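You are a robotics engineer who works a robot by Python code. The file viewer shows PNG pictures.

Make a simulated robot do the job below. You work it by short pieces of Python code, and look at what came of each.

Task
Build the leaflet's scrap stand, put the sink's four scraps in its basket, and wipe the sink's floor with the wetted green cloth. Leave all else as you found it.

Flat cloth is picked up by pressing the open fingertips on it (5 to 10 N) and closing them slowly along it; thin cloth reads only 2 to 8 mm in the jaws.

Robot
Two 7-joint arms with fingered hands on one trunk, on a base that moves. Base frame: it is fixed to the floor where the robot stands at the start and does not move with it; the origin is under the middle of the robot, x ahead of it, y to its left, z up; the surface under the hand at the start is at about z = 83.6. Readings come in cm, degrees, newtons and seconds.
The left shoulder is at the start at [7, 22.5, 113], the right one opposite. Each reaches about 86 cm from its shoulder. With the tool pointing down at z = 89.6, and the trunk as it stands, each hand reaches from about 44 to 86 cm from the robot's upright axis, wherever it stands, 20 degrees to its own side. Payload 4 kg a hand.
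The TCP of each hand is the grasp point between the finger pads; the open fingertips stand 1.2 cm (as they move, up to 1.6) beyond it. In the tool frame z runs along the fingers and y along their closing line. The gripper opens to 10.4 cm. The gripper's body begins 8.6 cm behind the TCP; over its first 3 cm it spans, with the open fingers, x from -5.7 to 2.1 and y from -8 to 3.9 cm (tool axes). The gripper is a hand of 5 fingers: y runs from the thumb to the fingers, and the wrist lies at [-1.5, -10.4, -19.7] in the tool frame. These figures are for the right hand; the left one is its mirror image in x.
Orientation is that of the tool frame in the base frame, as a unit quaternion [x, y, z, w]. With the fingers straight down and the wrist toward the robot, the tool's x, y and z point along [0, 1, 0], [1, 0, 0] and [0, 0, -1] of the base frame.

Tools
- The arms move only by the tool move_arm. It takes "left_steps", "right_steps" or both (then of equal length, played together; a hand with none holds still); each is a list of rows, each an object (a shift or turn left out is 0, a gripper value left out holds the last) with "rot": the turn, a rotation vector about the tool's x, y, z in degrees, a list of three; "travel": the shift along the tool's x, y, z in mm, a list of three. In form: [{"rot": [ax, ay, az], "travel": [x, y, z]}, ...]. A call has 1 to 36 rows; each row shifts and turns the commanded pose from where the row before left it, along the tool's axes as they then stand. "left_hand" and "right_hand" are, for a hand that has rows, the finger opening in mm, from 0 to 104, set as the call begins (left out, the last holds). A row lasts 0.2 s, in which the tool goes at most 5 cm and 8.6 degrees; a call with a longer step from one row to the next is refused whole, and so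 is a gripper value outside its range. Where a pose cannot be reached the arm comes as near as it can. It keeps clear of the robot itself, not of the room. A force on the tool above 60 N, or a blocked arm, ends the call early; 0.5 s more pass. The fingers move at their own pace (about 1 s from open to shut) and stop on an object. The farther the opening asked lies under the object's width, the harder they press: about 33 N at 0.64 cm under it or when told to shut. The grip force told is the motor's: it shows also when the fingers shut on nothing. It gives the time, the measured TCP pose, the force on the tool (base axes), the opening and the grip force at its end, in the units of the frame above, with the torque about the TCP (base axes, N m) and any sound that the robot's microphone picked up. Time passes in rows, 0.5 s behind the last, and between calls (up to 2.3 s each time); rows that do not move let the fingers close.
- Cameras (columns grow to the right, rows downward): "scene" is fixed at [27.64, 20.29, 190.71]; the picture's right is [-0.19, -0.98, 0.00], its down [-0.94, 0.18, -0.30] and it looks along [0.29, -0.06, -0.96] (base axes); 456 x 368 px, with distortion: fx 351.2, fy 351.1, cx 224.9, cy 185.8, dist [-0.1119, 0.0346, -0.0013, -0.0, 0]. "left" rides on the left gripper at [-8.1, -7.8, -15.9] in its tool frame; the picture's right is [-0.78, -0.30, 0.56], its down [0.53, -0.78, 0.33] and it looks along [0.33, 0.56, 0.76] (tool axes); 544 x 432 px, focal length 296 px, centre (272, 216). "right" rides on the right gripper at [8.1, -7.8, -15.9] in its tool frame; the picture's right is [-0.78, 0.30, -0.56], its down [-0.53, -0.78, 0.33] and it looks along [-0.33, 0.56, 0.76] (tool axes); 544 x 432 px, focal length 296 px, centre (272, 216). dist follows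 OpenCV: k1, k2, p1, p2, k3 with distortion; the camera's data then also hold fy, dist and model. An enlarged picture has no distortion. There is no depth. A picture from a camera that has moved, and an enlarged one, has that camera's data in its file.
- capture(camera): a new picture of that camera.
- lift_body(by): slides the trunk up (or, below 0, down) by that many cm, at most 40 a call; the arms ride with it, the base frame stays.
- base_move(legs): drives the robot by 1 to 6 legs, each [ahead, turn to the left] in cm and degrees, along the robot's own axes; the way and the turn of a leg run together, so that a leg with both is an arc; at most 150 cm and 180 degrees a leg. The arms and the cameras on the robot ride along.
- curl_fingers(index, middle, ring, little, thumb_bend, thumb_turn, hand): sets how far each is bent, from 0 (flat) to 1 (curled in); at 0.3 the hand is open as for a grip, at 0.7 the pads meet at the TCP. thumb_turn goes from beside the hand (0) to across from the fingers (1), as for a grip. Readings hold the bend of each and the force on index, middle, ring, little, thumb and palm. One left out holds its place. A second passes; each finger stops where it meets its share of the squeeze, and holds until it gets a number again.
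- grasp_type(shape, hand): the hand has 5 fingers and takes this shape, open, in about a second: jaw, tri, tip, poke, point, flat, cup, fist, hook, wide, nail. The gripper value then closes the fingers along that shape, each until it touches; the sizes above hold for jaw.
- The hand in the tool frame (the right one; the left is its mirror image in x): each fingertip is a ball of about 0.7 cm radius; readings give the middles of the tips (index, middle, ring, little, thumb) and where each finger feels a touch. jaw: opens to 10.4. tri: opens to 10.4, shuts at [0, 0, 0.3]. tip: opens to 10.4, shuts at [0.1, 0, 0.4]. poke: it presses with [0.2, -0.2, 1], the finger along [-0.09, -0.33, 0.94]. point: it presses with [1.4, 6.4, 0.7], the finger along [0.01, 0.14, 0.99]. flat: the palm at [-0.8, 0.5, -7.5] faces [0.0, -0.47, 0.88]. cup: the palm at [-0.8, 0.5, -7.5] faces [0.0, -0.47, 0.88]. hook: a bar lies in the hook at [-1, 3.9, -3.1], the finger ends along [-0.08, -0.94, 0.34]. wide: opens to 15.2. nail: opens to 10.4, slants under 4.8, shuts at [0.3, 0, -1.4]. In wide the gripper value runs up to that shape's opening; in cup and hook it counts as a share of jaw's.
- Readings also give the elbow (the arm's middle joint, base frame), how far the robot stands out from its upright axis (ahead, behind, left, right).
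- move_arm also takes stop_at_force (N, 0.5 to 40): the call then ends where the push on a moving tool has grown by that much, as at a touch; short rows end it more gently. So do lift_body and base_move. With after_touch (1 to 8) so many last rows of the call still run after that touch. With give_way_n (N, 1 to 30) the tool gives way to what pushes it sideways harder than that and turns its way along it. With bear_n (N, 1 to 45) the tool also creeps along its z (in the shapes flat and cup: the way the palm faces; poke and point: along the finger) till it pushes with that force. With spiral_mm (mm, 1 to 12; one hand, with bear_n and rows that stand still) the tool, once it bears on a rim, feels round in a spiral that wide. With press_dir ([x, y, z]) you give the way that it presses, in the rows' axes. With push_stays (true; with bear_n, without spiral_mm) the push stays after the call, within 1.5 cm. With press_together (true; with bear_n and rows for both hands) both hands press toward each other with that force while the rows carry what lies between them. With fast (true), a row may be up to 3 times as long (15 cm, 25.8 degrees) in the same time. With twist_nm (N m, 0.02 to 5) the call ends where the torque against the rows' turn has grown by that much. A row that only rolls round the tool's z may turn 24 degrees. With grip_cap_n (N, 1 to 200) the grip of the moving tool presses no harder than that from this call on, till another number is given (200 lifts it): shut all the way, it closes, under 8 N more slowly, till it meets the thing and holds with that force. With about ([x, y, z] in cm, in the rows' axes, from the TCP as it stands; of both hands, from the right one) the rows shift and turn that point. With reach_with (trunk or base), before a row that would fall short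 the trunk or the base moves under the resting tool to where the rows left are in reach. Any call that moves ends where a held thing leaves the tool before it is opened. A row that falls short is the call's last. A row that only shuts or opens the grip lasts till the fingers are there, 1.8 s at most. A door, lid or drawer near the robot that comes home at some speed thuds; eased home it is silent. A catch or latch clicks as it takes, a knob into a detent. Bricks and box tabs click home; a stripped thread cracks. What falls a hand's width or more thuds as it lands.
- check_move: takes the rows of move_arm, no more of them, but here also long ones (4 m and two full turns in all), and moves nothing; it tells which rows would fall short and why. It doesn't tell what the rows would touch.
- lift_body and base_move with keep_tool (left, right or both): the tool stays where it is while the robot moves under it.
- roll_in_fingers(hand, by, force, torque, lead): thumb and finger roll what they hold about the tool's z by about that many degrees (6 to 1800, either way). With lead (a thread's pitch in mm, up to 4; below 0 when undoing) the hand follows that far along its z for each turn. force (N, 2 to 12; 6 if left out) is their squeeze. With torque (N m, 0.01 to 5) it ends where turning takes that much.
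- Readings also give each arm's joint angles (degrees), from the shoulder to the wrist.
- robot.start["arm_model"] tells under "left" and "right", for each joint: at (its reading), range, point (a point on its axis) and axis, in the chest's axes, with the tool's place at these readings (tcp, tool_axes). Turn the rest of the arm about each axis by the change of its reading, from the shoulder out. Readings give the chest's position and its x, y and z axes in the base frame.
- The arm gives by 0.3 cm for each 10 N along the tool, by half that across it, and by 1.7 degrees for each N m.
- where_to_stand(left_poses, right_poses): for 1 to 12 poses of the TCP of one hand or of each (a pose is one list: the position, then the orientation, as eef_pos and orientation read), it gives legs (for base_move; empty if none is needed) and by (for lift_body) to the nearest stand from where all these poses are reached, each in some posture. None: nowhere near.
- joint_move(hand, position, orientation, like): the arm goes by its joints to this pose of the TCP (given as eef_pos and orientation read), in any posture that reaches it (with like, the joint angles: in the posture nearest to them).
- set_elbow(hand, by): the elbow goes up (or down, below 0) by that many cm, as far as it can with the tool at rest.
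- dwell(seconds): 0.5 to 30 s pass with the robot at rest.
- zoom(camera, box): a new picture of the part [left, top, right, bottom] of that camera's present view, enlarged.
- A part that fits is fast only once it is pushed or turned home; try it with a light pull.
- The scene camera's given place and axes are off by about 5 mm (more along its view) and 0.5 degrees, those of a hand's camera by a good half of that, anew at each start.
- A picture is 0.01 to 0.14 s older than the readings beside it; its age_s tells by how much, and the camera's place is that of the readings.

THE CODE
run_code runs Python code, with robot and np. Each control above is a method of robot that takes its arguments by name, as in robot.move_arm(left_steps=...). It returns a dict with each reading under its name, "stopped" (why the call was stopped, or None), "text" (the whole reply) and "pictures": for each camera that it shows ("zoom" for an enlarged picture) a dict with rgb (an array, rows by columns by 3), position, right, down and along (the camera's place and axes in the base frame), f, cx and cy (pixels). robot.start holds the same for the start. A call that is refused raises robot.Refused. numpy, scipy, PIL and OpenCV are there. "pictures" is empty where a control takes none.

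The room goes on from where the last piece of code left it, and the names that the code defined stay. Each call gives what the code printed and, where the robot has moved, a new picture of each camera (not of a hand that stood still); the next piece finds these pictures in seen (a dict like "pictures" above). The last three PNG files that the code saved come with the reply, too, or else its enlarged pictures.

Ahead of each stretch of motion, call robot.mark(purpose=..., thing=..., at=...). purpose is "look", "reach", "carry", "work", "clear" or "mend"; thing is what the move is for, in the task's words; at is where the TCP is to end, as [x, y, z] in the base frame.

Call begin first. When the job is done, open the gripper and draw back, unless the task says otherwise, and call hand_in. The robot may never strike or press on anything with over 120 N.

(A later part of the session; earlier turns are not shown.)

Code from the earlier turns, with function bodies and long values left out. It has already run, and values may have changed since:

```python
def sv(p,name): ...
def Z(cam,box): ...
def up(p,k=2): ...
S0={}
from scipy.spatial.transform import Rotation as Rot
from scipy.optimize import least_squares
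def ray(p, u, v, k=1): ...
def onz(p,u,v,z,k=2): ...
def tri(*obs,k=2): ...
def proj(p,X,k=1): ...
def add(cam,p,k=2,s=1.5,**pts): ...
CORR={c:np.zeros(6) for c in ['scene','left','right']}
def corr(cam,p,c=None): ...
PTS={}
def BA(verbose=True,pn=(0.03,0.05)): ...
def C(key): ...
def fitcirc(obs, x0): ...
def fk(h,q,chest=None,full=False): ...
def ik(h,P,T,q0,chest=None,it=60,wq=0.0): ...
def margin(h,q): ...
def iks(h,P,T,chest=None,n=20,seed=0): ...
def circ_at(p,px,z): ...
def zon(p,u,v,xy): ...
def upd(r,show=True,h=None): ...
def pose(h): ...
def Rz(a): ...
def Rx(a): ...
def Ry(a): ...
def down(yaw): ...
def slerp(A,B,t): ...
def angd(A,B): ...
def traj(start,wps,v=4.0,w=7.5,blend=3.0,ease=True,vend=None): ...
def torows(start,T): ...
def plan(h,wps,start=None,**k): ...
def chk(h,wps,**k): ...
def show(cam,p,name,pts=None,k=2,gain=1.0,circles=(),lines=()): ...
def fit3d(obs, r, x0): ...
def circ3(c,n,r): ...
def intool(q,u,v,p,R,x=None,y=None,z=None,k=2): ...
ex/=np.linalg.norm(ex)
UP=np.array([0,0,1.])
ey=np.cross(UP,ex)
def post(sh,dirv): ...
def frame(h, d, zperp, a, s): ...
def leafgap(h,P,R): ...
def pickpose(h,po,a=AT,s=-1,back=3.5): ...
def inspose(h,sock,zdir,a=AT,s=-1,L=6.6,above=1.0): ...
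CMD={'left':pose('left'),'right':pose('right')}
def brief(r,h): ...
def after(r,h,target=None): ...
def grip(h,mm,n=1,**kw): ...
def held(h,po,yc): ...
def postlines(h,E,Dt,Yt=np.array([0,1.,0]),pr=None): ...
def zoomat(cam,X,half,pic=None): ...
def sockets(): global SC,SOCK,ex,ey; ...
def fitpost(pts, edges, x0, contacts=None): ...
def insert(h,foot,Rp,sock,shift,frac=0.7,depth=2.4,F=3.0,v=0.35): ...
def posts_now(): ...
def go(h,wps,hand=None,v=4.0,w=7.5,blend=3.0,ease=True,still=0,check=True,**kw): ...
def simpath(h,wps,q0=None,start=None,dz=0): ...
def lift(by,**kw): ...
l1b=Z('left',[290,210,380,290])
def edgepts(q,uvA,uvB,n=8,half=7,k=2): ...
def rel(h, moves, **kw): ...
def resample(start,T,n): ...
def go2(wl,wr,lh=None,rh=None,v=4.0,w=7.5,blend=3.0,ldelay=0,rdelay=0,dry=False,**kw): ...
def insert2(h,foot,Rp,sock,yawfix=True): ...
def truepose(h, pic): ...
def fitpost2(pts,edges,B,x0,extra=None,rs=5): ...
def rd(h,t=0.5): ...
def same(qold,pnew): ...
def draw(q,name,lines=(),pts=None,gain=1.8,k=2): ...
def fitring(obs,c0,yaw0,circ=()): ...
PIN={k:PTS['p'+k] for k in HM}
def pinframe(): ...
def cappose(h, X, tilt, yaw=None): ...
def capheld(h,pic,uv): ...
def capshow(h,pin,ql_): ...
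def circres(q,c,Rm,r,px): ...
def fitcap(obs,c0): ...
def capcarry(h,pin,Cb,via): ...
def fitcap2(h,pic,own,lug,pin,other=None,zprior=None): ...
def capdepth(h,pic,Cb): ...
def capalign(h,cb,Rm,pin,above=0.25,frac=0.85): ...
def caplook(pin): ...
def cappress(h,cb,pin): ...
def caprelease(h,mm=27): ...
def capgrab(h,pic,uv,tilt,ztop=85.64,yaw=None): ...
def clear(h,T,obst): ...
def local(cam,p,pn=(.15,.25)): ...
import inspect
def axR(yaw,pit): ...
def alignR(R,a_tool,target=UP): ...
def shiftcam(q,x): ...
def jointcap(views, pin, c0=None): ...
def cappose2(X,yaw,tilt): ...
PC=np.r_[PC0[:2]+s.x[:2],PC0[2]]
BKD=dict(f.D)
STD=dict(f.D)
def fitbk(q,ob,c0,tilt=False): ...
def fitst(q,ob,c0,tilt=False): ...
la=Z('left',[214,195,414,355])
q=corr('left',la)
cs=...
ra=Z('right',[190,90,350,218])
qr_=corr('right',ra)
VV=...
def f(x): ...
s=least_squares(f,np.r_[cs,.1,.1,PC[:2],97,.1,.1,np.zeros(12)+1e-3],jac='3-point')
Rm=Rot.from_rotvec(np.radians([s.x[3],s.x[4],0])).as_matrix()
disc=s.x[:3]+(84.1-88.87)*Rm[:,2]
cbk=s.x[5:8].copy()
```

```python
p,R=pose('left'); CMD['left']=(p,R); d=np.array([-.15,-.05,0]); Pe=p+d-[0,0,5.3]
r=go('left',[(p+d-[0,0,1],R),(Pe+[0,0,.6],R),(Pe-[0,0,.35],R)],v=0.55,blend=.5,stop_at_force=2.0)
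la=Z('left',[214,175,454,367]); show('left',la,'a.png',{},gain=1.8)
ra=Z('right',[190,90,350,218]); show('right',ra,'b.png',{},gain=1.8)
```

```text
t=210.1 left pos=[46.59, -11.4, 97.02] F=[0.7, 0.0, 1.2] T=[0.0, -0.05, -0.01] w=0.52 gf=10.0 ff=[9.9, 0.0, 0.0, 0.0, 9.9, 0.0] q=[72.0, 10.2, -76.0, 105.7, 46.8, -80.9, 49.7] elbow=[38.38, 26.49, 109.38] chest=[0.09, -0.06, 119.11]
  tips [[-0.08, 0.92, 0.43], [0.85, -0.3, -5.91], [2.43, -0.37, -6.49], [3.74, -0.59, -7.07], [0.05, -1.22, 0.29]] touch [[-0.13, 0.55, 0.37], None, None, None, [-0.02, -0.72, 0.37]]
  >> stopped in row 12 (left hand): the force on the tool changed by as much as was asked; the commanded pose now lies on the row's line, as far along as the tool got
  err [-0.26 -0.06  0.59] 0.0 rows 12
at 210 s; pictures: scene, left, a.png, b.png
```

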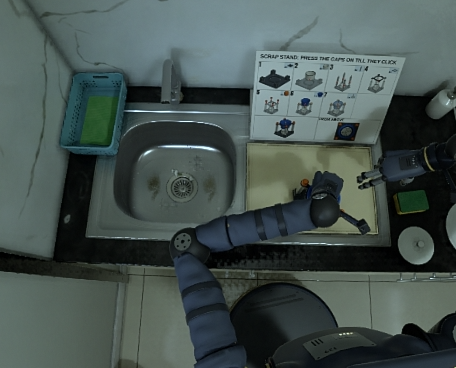

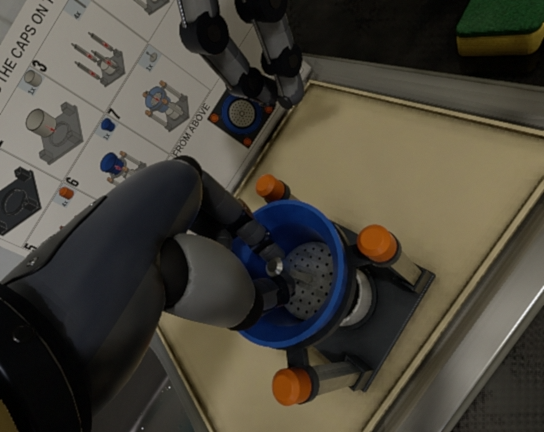

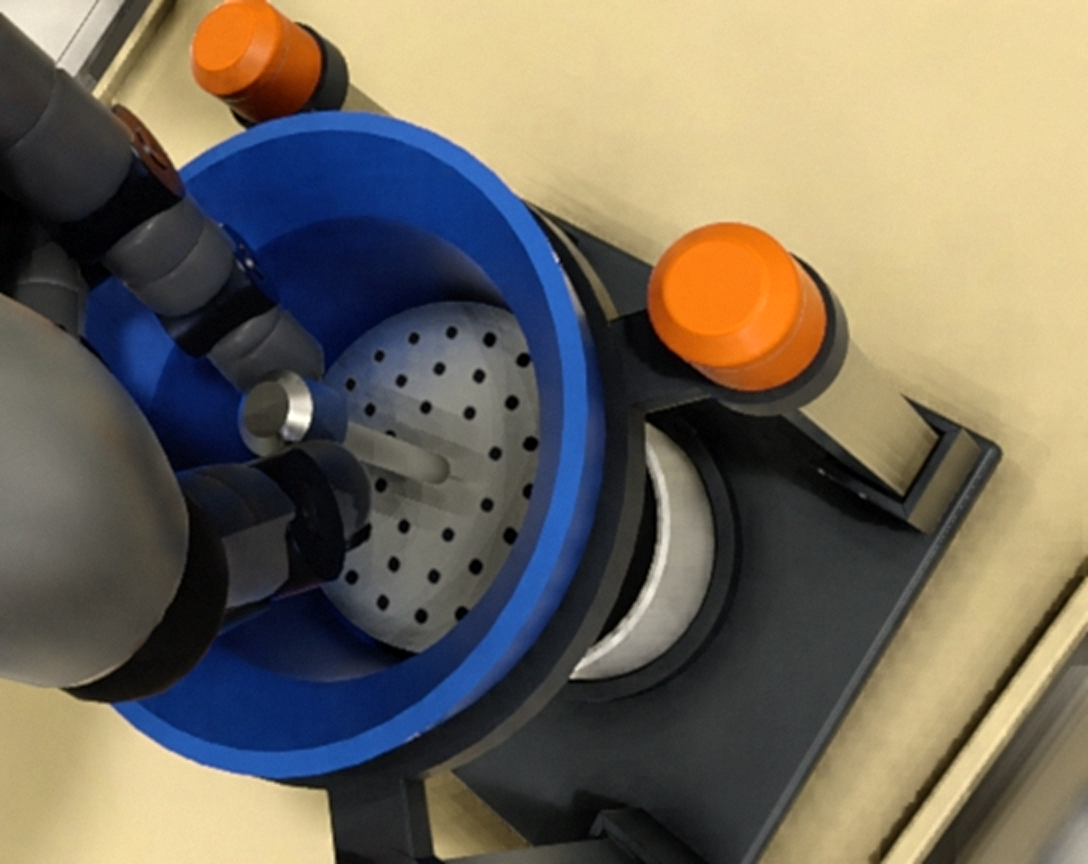

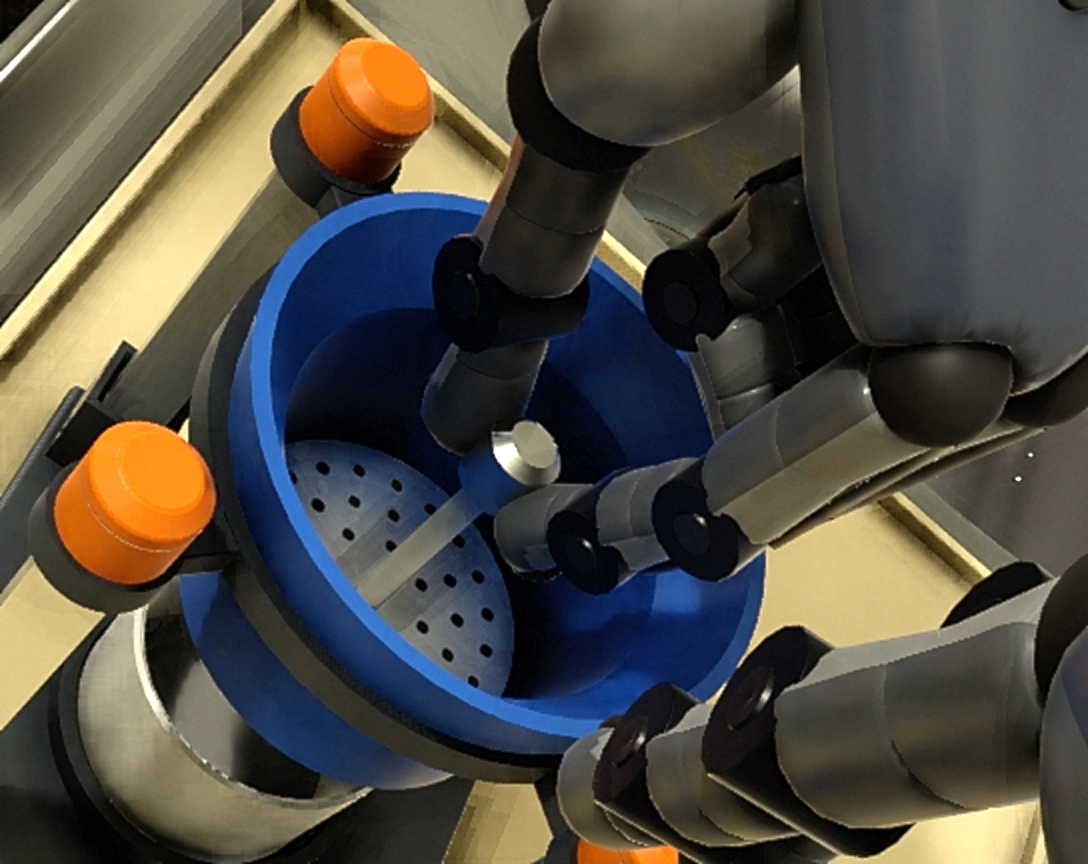

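```python
robot.mark(purpose='clear',thing='strainer',at=list(pose('left')[0]+[0,0,6]))
r=grip('left',24)
sA=Z('scene',[40,40,270,226]); show('scene',sA,'a.png',{},gain=1.8)
sB=Z('scene',[50,60,160,170]); show('scene',sB,'b.png',{},gain=1.8)
sC=Z('scene',[0,150,456,368]); show('scene',sC,'c.png',{},gain=1.8)
print(CORR, {k:np.round(v,1) for k,v in PTS.items()})
```

```text
t=211.6 left pos=[46.6, -11.41, 96.98] F=[0.04, -0.07, 0.57] T=[0.05, -0.03, 0.01] w=2.25 gf=0.1 ff=[0.1, 0.0, 0.0, 0.0, 0.0, 0.0] q=[71.9, 10.2, -76.0, 105.6, 46.8, -80.9, 49.7] elbow=[38.38, 26.49, 109.38] chest=[0.11, -0.07, 119.12]
{'scene': array([-0.25,  0.58,  0.07, -0.21,  0.15,  0.11]), 'left': array([ 0.02,  0.24,  0.04, -0.16,  0.03, -0.13]), 'right': array([-0.11, -0.39,  0.25,  0.34, -0.11,  0.11])} {'A1': array([68.6,  2.3, 85.2]), 'A2': array([68.1,  3.3, 85.2]), 'A3': array([59.7, -2.1, 85.3]), 'A4': array([59.2, -1. , 85.2]), 'B1': array([59.3,  5.8, 85.3]), 'B2': array([59.1,  4.6, 85.2]), 'C1': array([ 64. , -19.8,  85.2]), 'C2': array([ 63.7, -20.9,  85.2]), 'D1': array([ 60.7, -30.8,  85.2]), 'D2': array([ 60.5, -32. ,  85.2]), 'FL1': array([52.9, -6.9, 87.1]), 'FL2': array([52.5, -8.6, 87.1]), 'FL3': array([50.7, -8.2, 87.1]), 'FL4': array([51.1, -6.5, 87.1]), 'FR1': array([ 50.8, -15.9,  87.1]), 'FR2': array([ 50.4, -17.6,  87.1]), 'FR3': array([ 48.6, -17.2,  87.1]), 'FR4': array([ 49. , -15.4,  87.1]), 'NR1': array([ 41.8, -13.8,  87.1]), 'NR2': array([ 41.4, -15.5,  87.1]), 'NR3': array([ 39.7, -15.1,  87.1]), 'NR4': array([ 40.1, -13.3,  87.1]), 'cap1': array([56.2,  0.4, 85.7]), 'cap2': array([ 63.3, -25.1,  85.7]), 'hFL': array([66.1, -6.1, 84.8]), 'hFR': array([ 65.1, -15.3,  84.8]), 'hNL': array([57. , -5.1, 84.8]), 'hNR': array([ 55.9, -14.3,  84.8]), 'trFL': array([71.8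,  4.1, 84.7]), 'trFR': array([ 62.6, -35.9,  84.7]), 'C3': array([ 54.4, -17.4,  85.2]), 'C4': array([ 54.1, -18.6,  85.2]), 'D3': array([ 51.2, -28.4,  85.2]), 'ti1': array([ 61.6, -24.3,  92.3]), 'tm1': array([ 61.6, -26.2,  92.2]), 'tt1': array([ 52.8, -25.2,  92.2]), 'NL1': array([43.9, -4.8, 87.1]), 'NL2': array([43.5, -6.6, 87.1]), 'NL3': array([41.8, -6.1, 87.1]), 'NL4': array([42.2, -4.4, 87.1]), 'cap3': array([44.2,  5.6, 85.7]), 'cap4': array([43.5,  1.8, 85.7]), 'knob': array([49.5, -0.1, 89.6]), 'ti2': array([65.9, -0.7, 88. ]), 'tt2': array([63.9,  3.4, 88.1]), 'B3': array([49.5,  7.3, 85.2]), 'B4': array([49.3,  6.1, 85.2]), 'pFL': array([51.8, -7.5, 96.4]), 'pFR': array([ 49.7, -16.5,  96.5]), 'pNL': array([42.8, -5.5, 96.4]), 'pNR': array([ 40.7, -14.4,  96.5])}
at 212 s; pictures: scene, left, a.png, b.png, c.png
```

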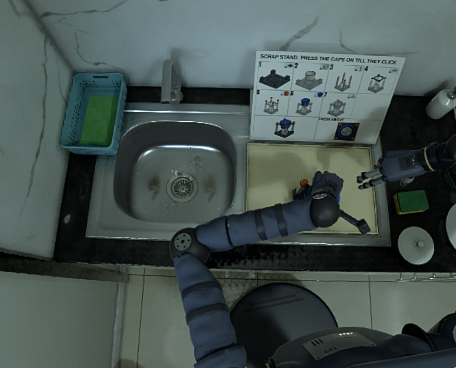

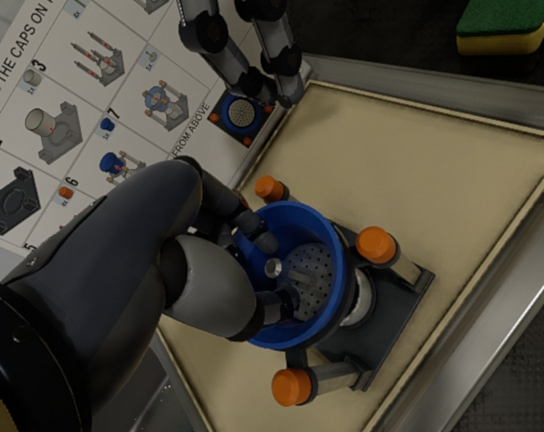

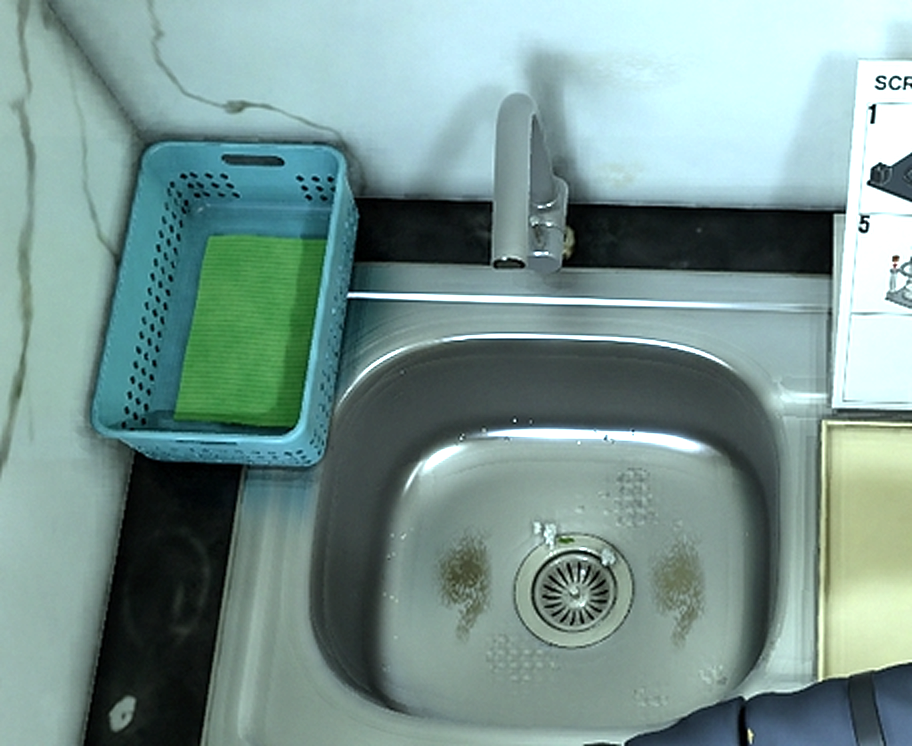

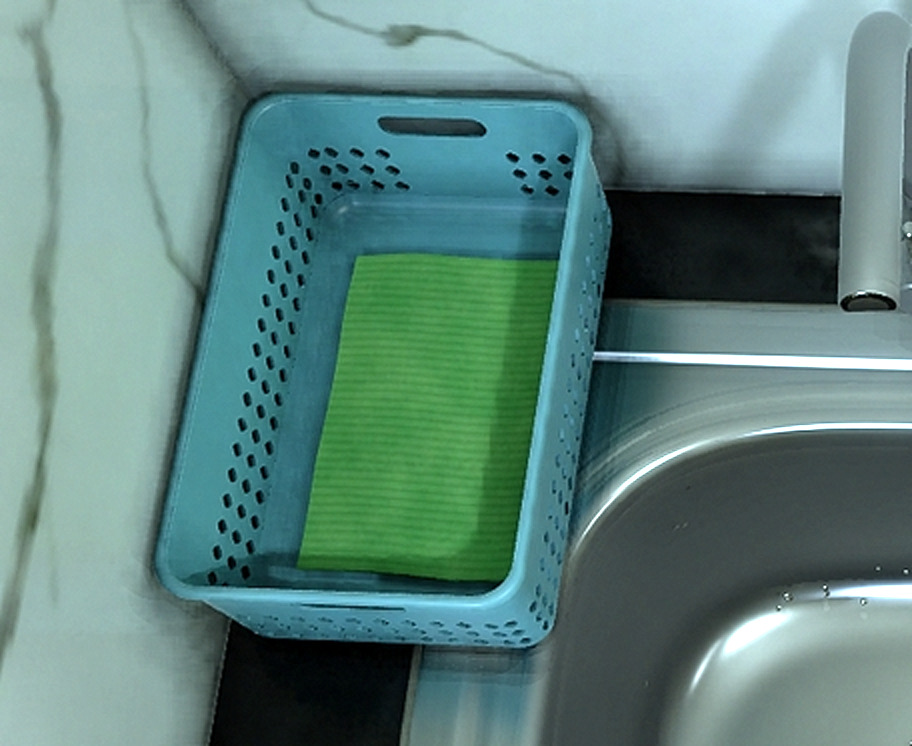

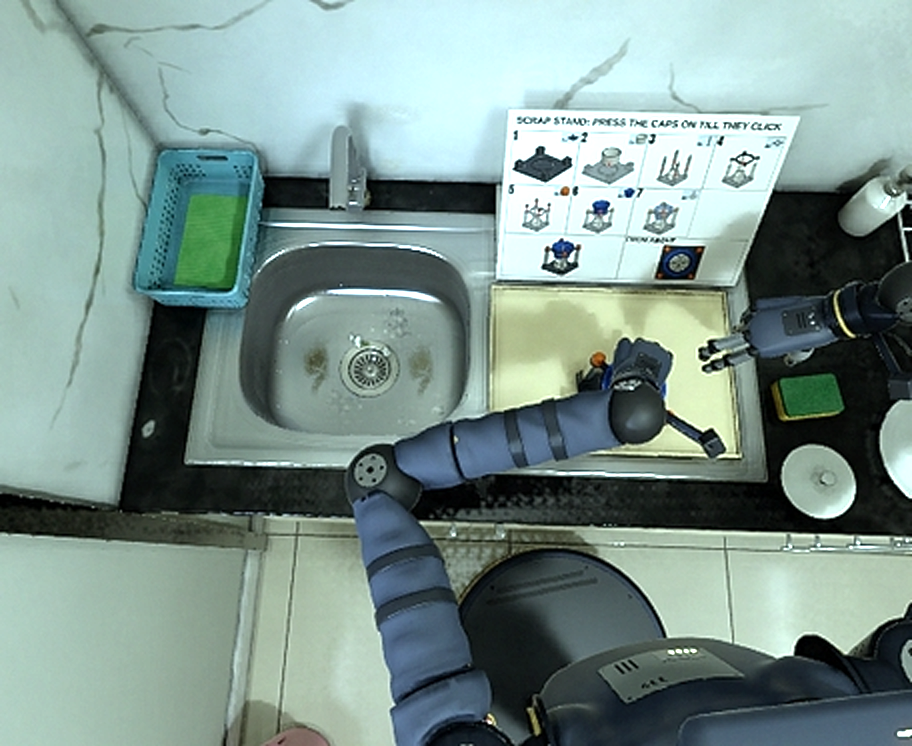

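```python
def uv_(X): X=np.array(X); return np.round([X[:2]@ex[:2],X[:2]@ey[:2],X[2]],1)
def W(u,v,z): return u*ex+v*ey+z*UP
qa=corr('scene',sA); qb_=corr('scene',sB); qc=corr('scene',sC)
for n,(u,v,z) in {'rim far':(540,338,83.7),'rim left':(312,590,83.7),'rim near':(540,728,83.7),'rim right':(780,560,83.7),'rimFL':(370,375,83.7),'rimFR':(740,372,83.7),'rimNL':(345,690,83.7),'rimNR':(750,685,83.7),'drain':(574,591,64.5),'drainL':(514,591,64.5),'drainR':(634,591,64.5),'sL far':(463,530,64.5),'sL near':(463,637,64.5),'sL l':(438,580,64.5),'sL r':(490,580,64.5),'sR far':(679,525,64.5),'sR near':(681,645,64.5),'sR l':(652,580,64.5),'sR r':(706,580,64.5),'floorL':(398,580,64.5),'floorR':(745,580,64.5),'floorF':(574,455,64.5),'back wall':(400,200,83.6),'back wall2':(830,211,83.6),'left wall':(133,455,83.6),'left wall2':(82,745,83.6)}.items(): print(n,uv_(onz(qa,u,v,z)))
for n,(u,v,z) in {'front':(120,512,83.6),'front2':(500,522,83.6),'front3':(900,537,83.6),'wallfloor':(262,530,0),'wallfloor2':(243,745,0),'bin':(290,726,28),'basefront':(560,549,25),'baseleft':(458,600,25),'handle':(470,537,72)}.items(): print(n,uv_(onz(qc,u,v,z)))
for n,(u,v,z) in {'bFL':(250,95,92),'bFR':(590,100,92),'bNL':(155,598,92),'bNR':(520,607,92),'cFL':(357,256,84.3),'cNL':(298,569,84.3),'cFR':(557,261,84.3),'cNR':(505,580,84.3),'bbNR':(555,645,83.7),'bbNL':(250,640,83.7),'bbFR':(610,215,83.7)}.items(): print(n,uv_(onz(qb_,u,v,z)))
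print('stand',uv_(PC),'spout',uv_([78.5,26.6,107.3]),'col',uv_([92.4,23.8,84]),'lever',uv_([89.9,24.9,94.5]),uv_([89.6,24.85,91.2]),uv_([88.8,25,89.6]),'knob',uv_([66.3,27.8,67.1]))
print(uv_([72.9,2.8,84]),uv_([63.1,-38.1,84]))
```

```text
rim far [76.4 45.4 83.7]
rim left [52.5 62.6 83.7]
rim near [41.6 42.7 83.7]
rim right [56.5 23.7 83.7]
rimFL [72.3 60.  83.7]
rimFR [73.7 27.6 83.7]
rimNL [44.1 58.8 83.7]
rimNR [45.7 25.9 83.7]
drain [58.8 43.4 64.5]
drainL [58.6 49.3 64.5]
drainR [59.  37.5 64.5]
sL far [64.8 54.9 64.5]
sL near [53.8 53.9 64.5]
sL l [59.5 56.9 64.5]
sL r [59.7 51.8 64.5]
sR far [66.1 33.4 64.5]
sR near [53.7 32.6 64.5]
sR l [60.2 35.8 64.5]
sR r [60.4 30.5 64.5]
floorL [59.4 60.8 64.5]
floorR [60.6 26.6 64.5]
floorF [73.2 44.4 64.5]
back wall [90.  59.3 83.6]
back wall2 [90.2 20.  83.6]
left wall [64.1 79.6 83.6]
left wall2 [38.9 79.5 83.6]
front [28.  79.  83.6]
front2 [28.6 18.3 83.6]
front3 [ 28.5 -45.   83.6]
wallfloor [29.4 79.3  0. ]
wallfloor2 [-24.6  77.8   0. ]
bin [-13.7  60.3  28. ]
basefront [26.4 -0.8 25. ]
baseleft [13.9 23.7 25. ]
handle [26.6 22.7 72. ]
bFL [89.5 79.1 92. ]
bFR [89.8 62.  92. ]
bNL [62.2 79.  92. ]
bNR [62.3 61.9 92. ]
cFL [85.2 75.9 84.3]
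cNL [67.2 76.2 84.3]
cFR [85.2 65.3 84.3]
cNR [66.9 65.7 84.3]
bbNR [63.7 62.9 83.7]
bbNL [63.5 78.3 83.7]
bbFR [88.5 63.  83.7]
stand [48.  -0.4 96.4] spout [ 70.4  43.8 107.3] col [84.5 44.2 84. ] lever [81.9 44.7 94.5] [81.6 44.6 91.2] [80.8 44.6 89.6] knob [58.2 42.2 67.1]
[70.3 19.3 84. ] [ 70.1 -22.7  84. ]
at 212 s; pictures: none, as the robot has not moved
```

```python
rBin=Z('right',[0,0,180,144]); show('right',rBin,'a.png',{},gain=2.2)
sD=Z('scene',[100,240,260,368]); show('scene',sD,'b.png',{},gain=2.0)
sE=Z('scene',[210,235,350,345]); show('scene',sE,'c.png',{},gain=2.2)
```

```text
at 212 s; pictures: a.png, b.png, c.png
```

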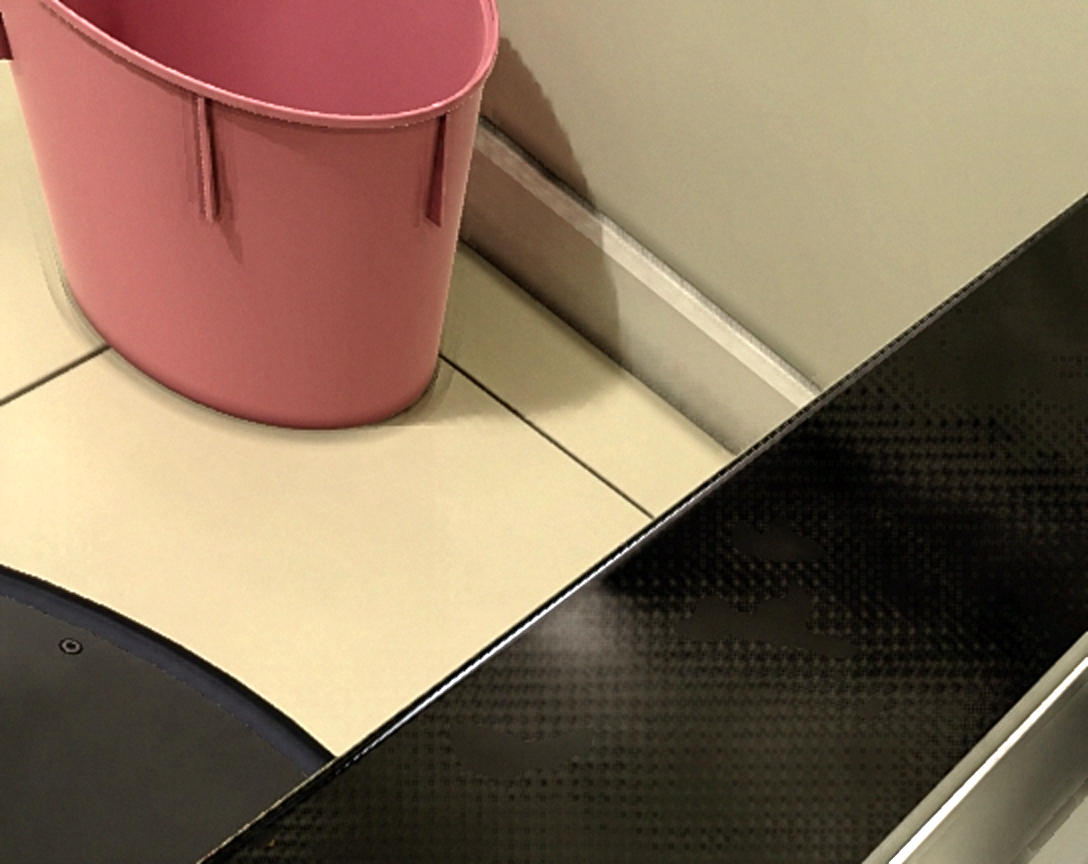

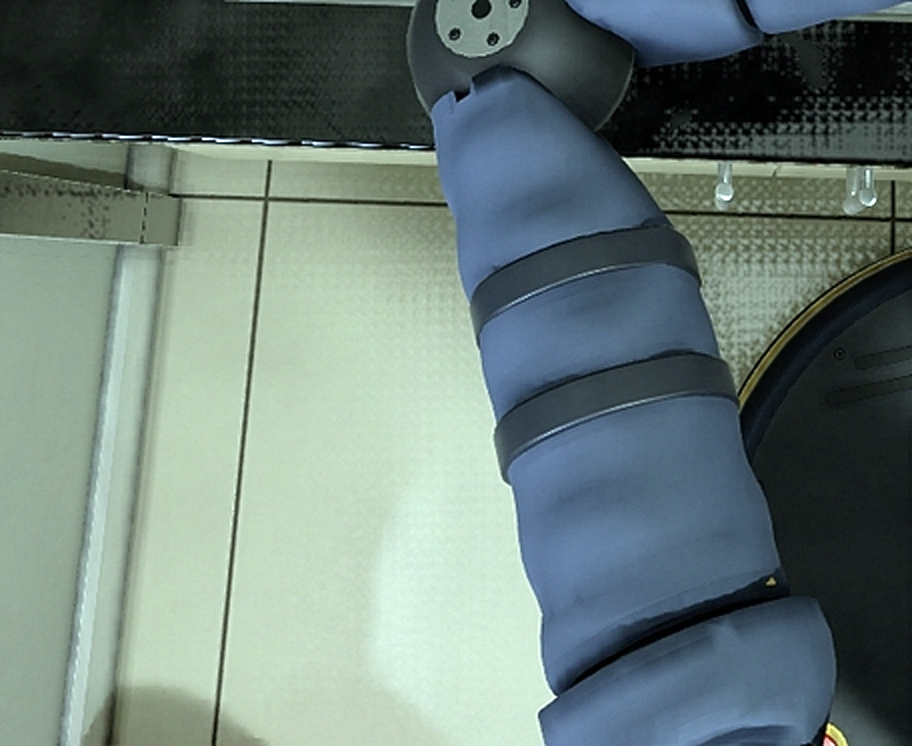

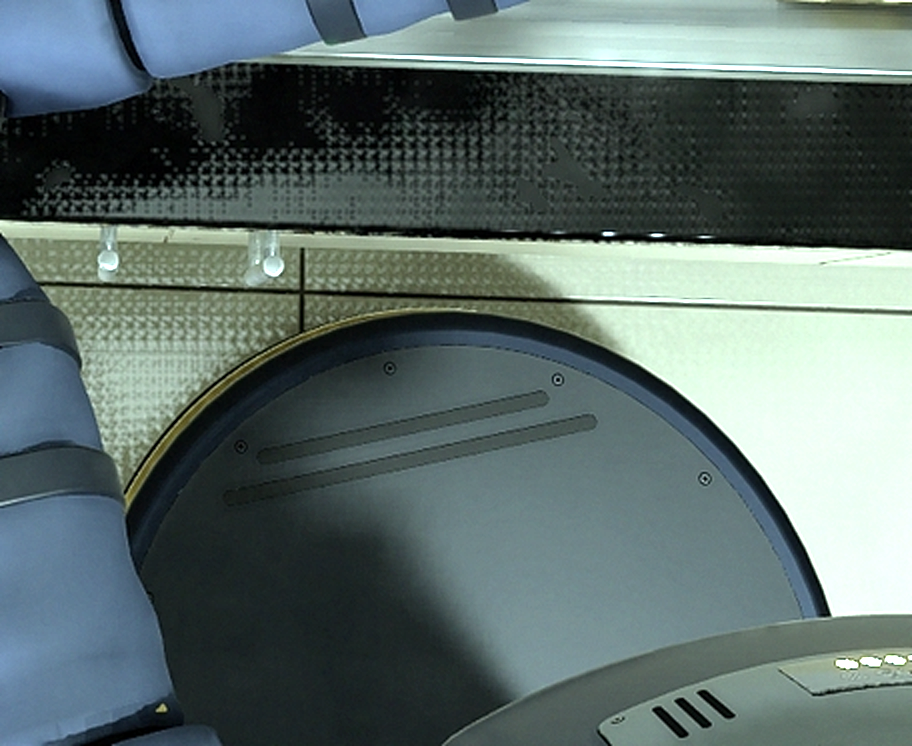

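```python
q=corr('right',rBin)
for u,v in [(70,290),(105,345),(150,385),(300,428),(400,412),(440,365)]: print('bin foot',uv_(onz(q,u,v,0)))
for zz in (24,28,32):
    print(zz,[uv_(onz(q,u,v,zz))[:2] for u,v in [(40,0),(200,95),(350,125),(450,105),(497,40)]], uv_(onz(qc,290,726,zz)))
print('skirting',uv_(onz(q,470,245,0)),uv_(onz(q,730,450,0)))
qe=corr('scene',sE)
for zz in (15,25,32): print('base',zz,[np.round(np.linalg.norm(onz(qe,u,v,zz)[:2]),1) for u,v in [(125,500),(280,350),(450,310),(640,360),(780,500),(828,610)]],[np.round(np.linalg.norm(onz(q,u,v,zz)[:2]),1) for u,v in [(0,563),(180,640),(330,757)]])
for zz in (10,45,60,75): print('handle',zz,uv_(onz(qe,107,262,zz)),uv_(onz(qe,273,267,zz)),'door',uv_(onz(qe,400,252,zz)))
```

```text
bin foot [-35.1  55.4   0. ]
bin foot [-31.4  53.6  -0. ]
bin foot [-28.3  53.2   0. ]
bin foot [-21.8  57.3   0. ]
bin foot [-19.5  63.2   0. ]
bin foot [-20.7  68.5   0. ]
24 [array([-32.1,  53.2]), array([-25. ,  54.8]), array([-20.5,  59.8]), array([-19.1,  65.8]), array([-21.1,  72.4])] [-14.5  61.1  24. ]
28 [array([-28.9,  50. ]), array([-22.1,  51.5]), array([-17.8,  56.3]), array([-16.5,  62.1]), array([-18.4,  68.4])] [-13.7  60.3  28. ]
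32 [array([-25.8,  46.8]), array([-19.2,  48.2]), array([-15.1,  52.8]), array([-13.9,  58.3]), array([-15.7,  64.4])] [-12.8  59.4  32. ]
skirting [-26.2  78.8   0. ] [-5.7 78.8  0. ]
base 15 [np.float64(26.7), np.float64(26.6), np.float64(27.2), np.float64(28.5), np.float64(29.3), np.float64(29.4)] [np.float64(33.2), np.float64(32.6), np.float64(30.9)]
base 25 [np.float64(27.1), np.float64(26.9), np.float64(26.9), np.float64(27.2), np.float64(26.9), np.float64(26.6)] [np.float64(26.3), np.float64(26.5), np.float64(26.1)]
base 32 [np.float64(27.3), np.float64(27.1), np.float64(26.7), np.float64(26.4), np.float64(25.4), np.float64(24.7)] [np.float64(21.7), np.float64(22.7), np.float64(23.4)]
handle 10 [30.1 25.4 10. ] [30.1 12.2 10. ] door [31.6  2.2 10. ]
handle 45 [28.4 25.6 45. ] [28.5 15.  45. ] door [29.7  6.8 45. ]
handle 60 [27.8 25.6 60. ] [27.8 16.1 60. ] door [28.9  8.8 60. ]
handle 75 [27.1 25.7 75. ] [27.1 17.3 75. ] door [28.1 10.8 75. ]
at 212 s; pictures: none, as the robot has not moved
```

```python
rT=Z('right',[390,110,480,182]); show('right',rT,'a.png',{},gain=2.4)
sT=Z('scene',[145,52,201,112]); show('scene',sT,'b.png',{},gain=2.0)
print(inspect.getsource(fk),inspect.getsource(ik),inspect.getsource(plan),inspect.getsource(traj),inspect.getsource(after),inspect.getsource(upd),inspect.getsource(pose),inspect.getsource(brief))
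```

```text
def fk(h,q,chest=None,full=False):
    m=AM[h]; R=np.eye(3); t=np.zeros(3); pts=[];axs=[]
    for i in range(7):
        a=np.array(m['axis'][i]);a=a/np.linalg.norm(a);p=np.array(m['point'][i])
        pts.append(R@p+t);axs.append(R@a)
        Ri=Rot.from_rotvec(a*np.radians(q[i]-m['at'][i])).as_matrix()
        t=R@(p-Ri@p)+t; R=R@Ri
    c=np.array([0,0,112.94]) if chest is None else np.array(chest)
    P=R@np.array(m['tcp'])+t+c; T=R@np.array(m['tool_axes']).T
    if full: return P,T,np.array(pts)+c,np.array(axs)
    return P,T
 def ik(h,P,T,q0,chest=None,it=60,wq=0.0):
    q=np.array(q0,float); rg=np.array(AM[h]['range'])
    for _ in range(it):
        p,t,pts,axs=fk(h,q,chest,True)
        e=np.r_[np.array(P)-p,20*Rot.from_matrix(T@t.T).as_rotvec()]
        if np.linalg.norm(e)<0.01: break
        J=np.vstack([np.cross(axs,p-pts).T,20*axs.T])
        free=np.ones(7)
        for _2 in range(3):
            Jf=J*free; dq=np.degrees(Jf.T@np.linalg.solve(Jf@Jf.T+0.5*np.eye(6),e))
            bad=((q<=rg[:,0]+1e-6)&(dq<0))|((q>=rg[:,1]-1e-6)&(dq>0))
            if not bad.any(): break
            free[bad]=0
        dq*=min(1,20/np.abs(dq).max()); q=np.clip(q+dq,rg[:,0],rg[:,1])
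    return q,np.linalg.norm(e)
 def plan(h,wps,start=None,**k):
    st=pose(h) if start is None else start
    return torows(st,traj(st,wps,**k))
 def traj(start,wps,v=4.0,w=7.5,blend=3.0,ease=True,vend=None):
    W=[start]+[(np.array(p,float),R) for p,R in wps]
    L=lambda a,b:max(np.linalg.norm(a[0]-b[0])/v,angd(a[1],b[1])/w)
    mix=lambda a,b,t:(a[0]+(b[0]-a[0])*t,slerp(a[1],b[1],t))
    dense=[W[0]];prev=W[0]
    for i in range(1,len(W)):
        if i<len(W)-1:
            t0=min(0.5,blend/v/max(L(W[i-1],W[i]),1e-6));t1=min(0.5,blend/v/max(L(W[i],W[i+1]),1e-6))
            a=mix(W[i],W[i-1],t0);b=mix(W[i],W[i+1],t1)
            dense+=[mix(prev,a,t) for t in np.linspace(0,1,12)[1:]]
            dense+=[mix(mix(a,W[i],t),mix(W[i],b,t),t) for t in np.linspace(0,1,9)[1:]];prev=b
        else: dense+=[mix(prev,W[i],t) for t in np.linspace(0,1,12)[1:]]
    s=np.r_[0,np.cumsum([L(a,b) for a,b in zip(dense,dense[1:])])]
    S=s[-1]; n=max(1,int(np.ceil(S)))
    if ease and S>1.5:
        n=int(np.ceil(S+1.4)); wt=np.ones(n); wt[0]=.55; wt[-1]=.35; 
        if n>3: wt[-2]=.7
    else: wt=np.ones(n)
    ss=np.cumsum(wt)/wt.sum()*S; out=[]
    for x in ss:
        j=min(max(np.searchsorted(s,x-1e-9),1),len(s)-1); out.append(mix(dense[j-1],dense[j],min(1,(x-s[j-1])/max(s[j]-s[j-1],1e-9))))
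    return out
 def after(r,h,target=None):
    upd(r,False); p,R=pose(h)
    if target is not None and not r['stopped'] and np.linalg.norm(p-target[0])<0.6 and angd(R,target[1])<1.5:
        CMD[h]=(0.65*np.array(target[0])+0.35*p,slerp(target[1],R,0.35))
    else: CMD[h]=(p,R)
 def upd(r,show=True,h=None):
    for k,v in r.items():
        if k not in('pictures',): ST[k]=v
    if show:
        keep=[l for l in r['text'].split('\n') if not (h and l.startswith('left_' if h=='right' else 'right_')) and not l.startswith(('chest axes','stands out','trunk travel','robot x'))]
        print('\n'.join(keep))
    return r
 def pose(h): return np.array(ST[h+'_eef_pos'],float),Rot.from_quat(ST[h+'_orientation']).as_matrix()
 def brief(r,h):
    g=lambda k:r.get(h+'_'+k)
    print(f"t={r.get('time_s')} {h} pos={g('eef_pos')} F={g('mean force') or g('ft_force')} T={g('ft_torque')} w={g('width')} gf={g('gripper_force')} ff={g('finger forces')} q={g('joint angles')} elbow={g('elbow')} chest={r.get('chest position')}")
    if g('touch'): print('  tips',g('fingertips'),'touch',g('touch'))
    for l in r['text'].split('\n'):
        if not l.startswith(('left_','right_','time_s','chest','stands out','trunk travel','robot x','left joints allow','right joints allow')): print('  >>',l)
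at 212 s; pictures: a.png, b.png
```

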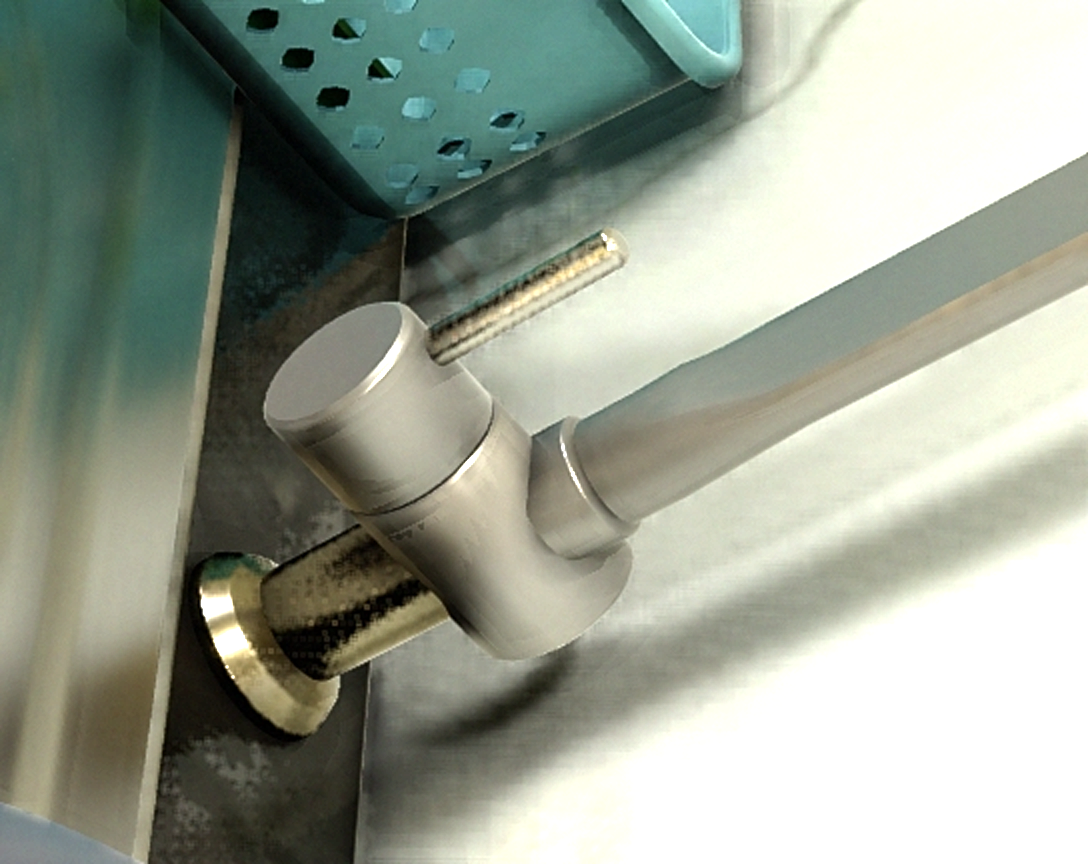

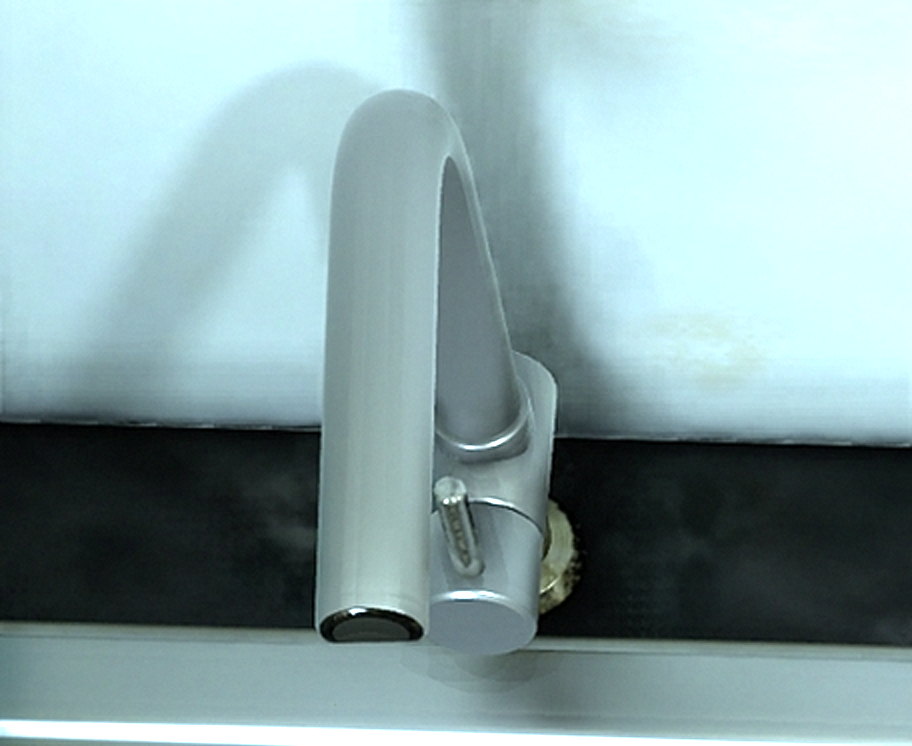

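```python
sS=Z('scene',[160,158,206,196]); show('scene',sS,'a.png',{},gain=1.5)
sS2=Z('scene',[125,135,240,229]); show('scene',sS2,'b.png',{},gain=1.6)
show('left',l1b,'c.png',{},gain=1.6); print(uv_(l1b['position']), uv_(S0['lS']['position']))
```

```text
[ 38.   22.  126.1] [ 38.1  22.1 120.1]
at 212 s; pictures: a.png, b.png, c.png
```

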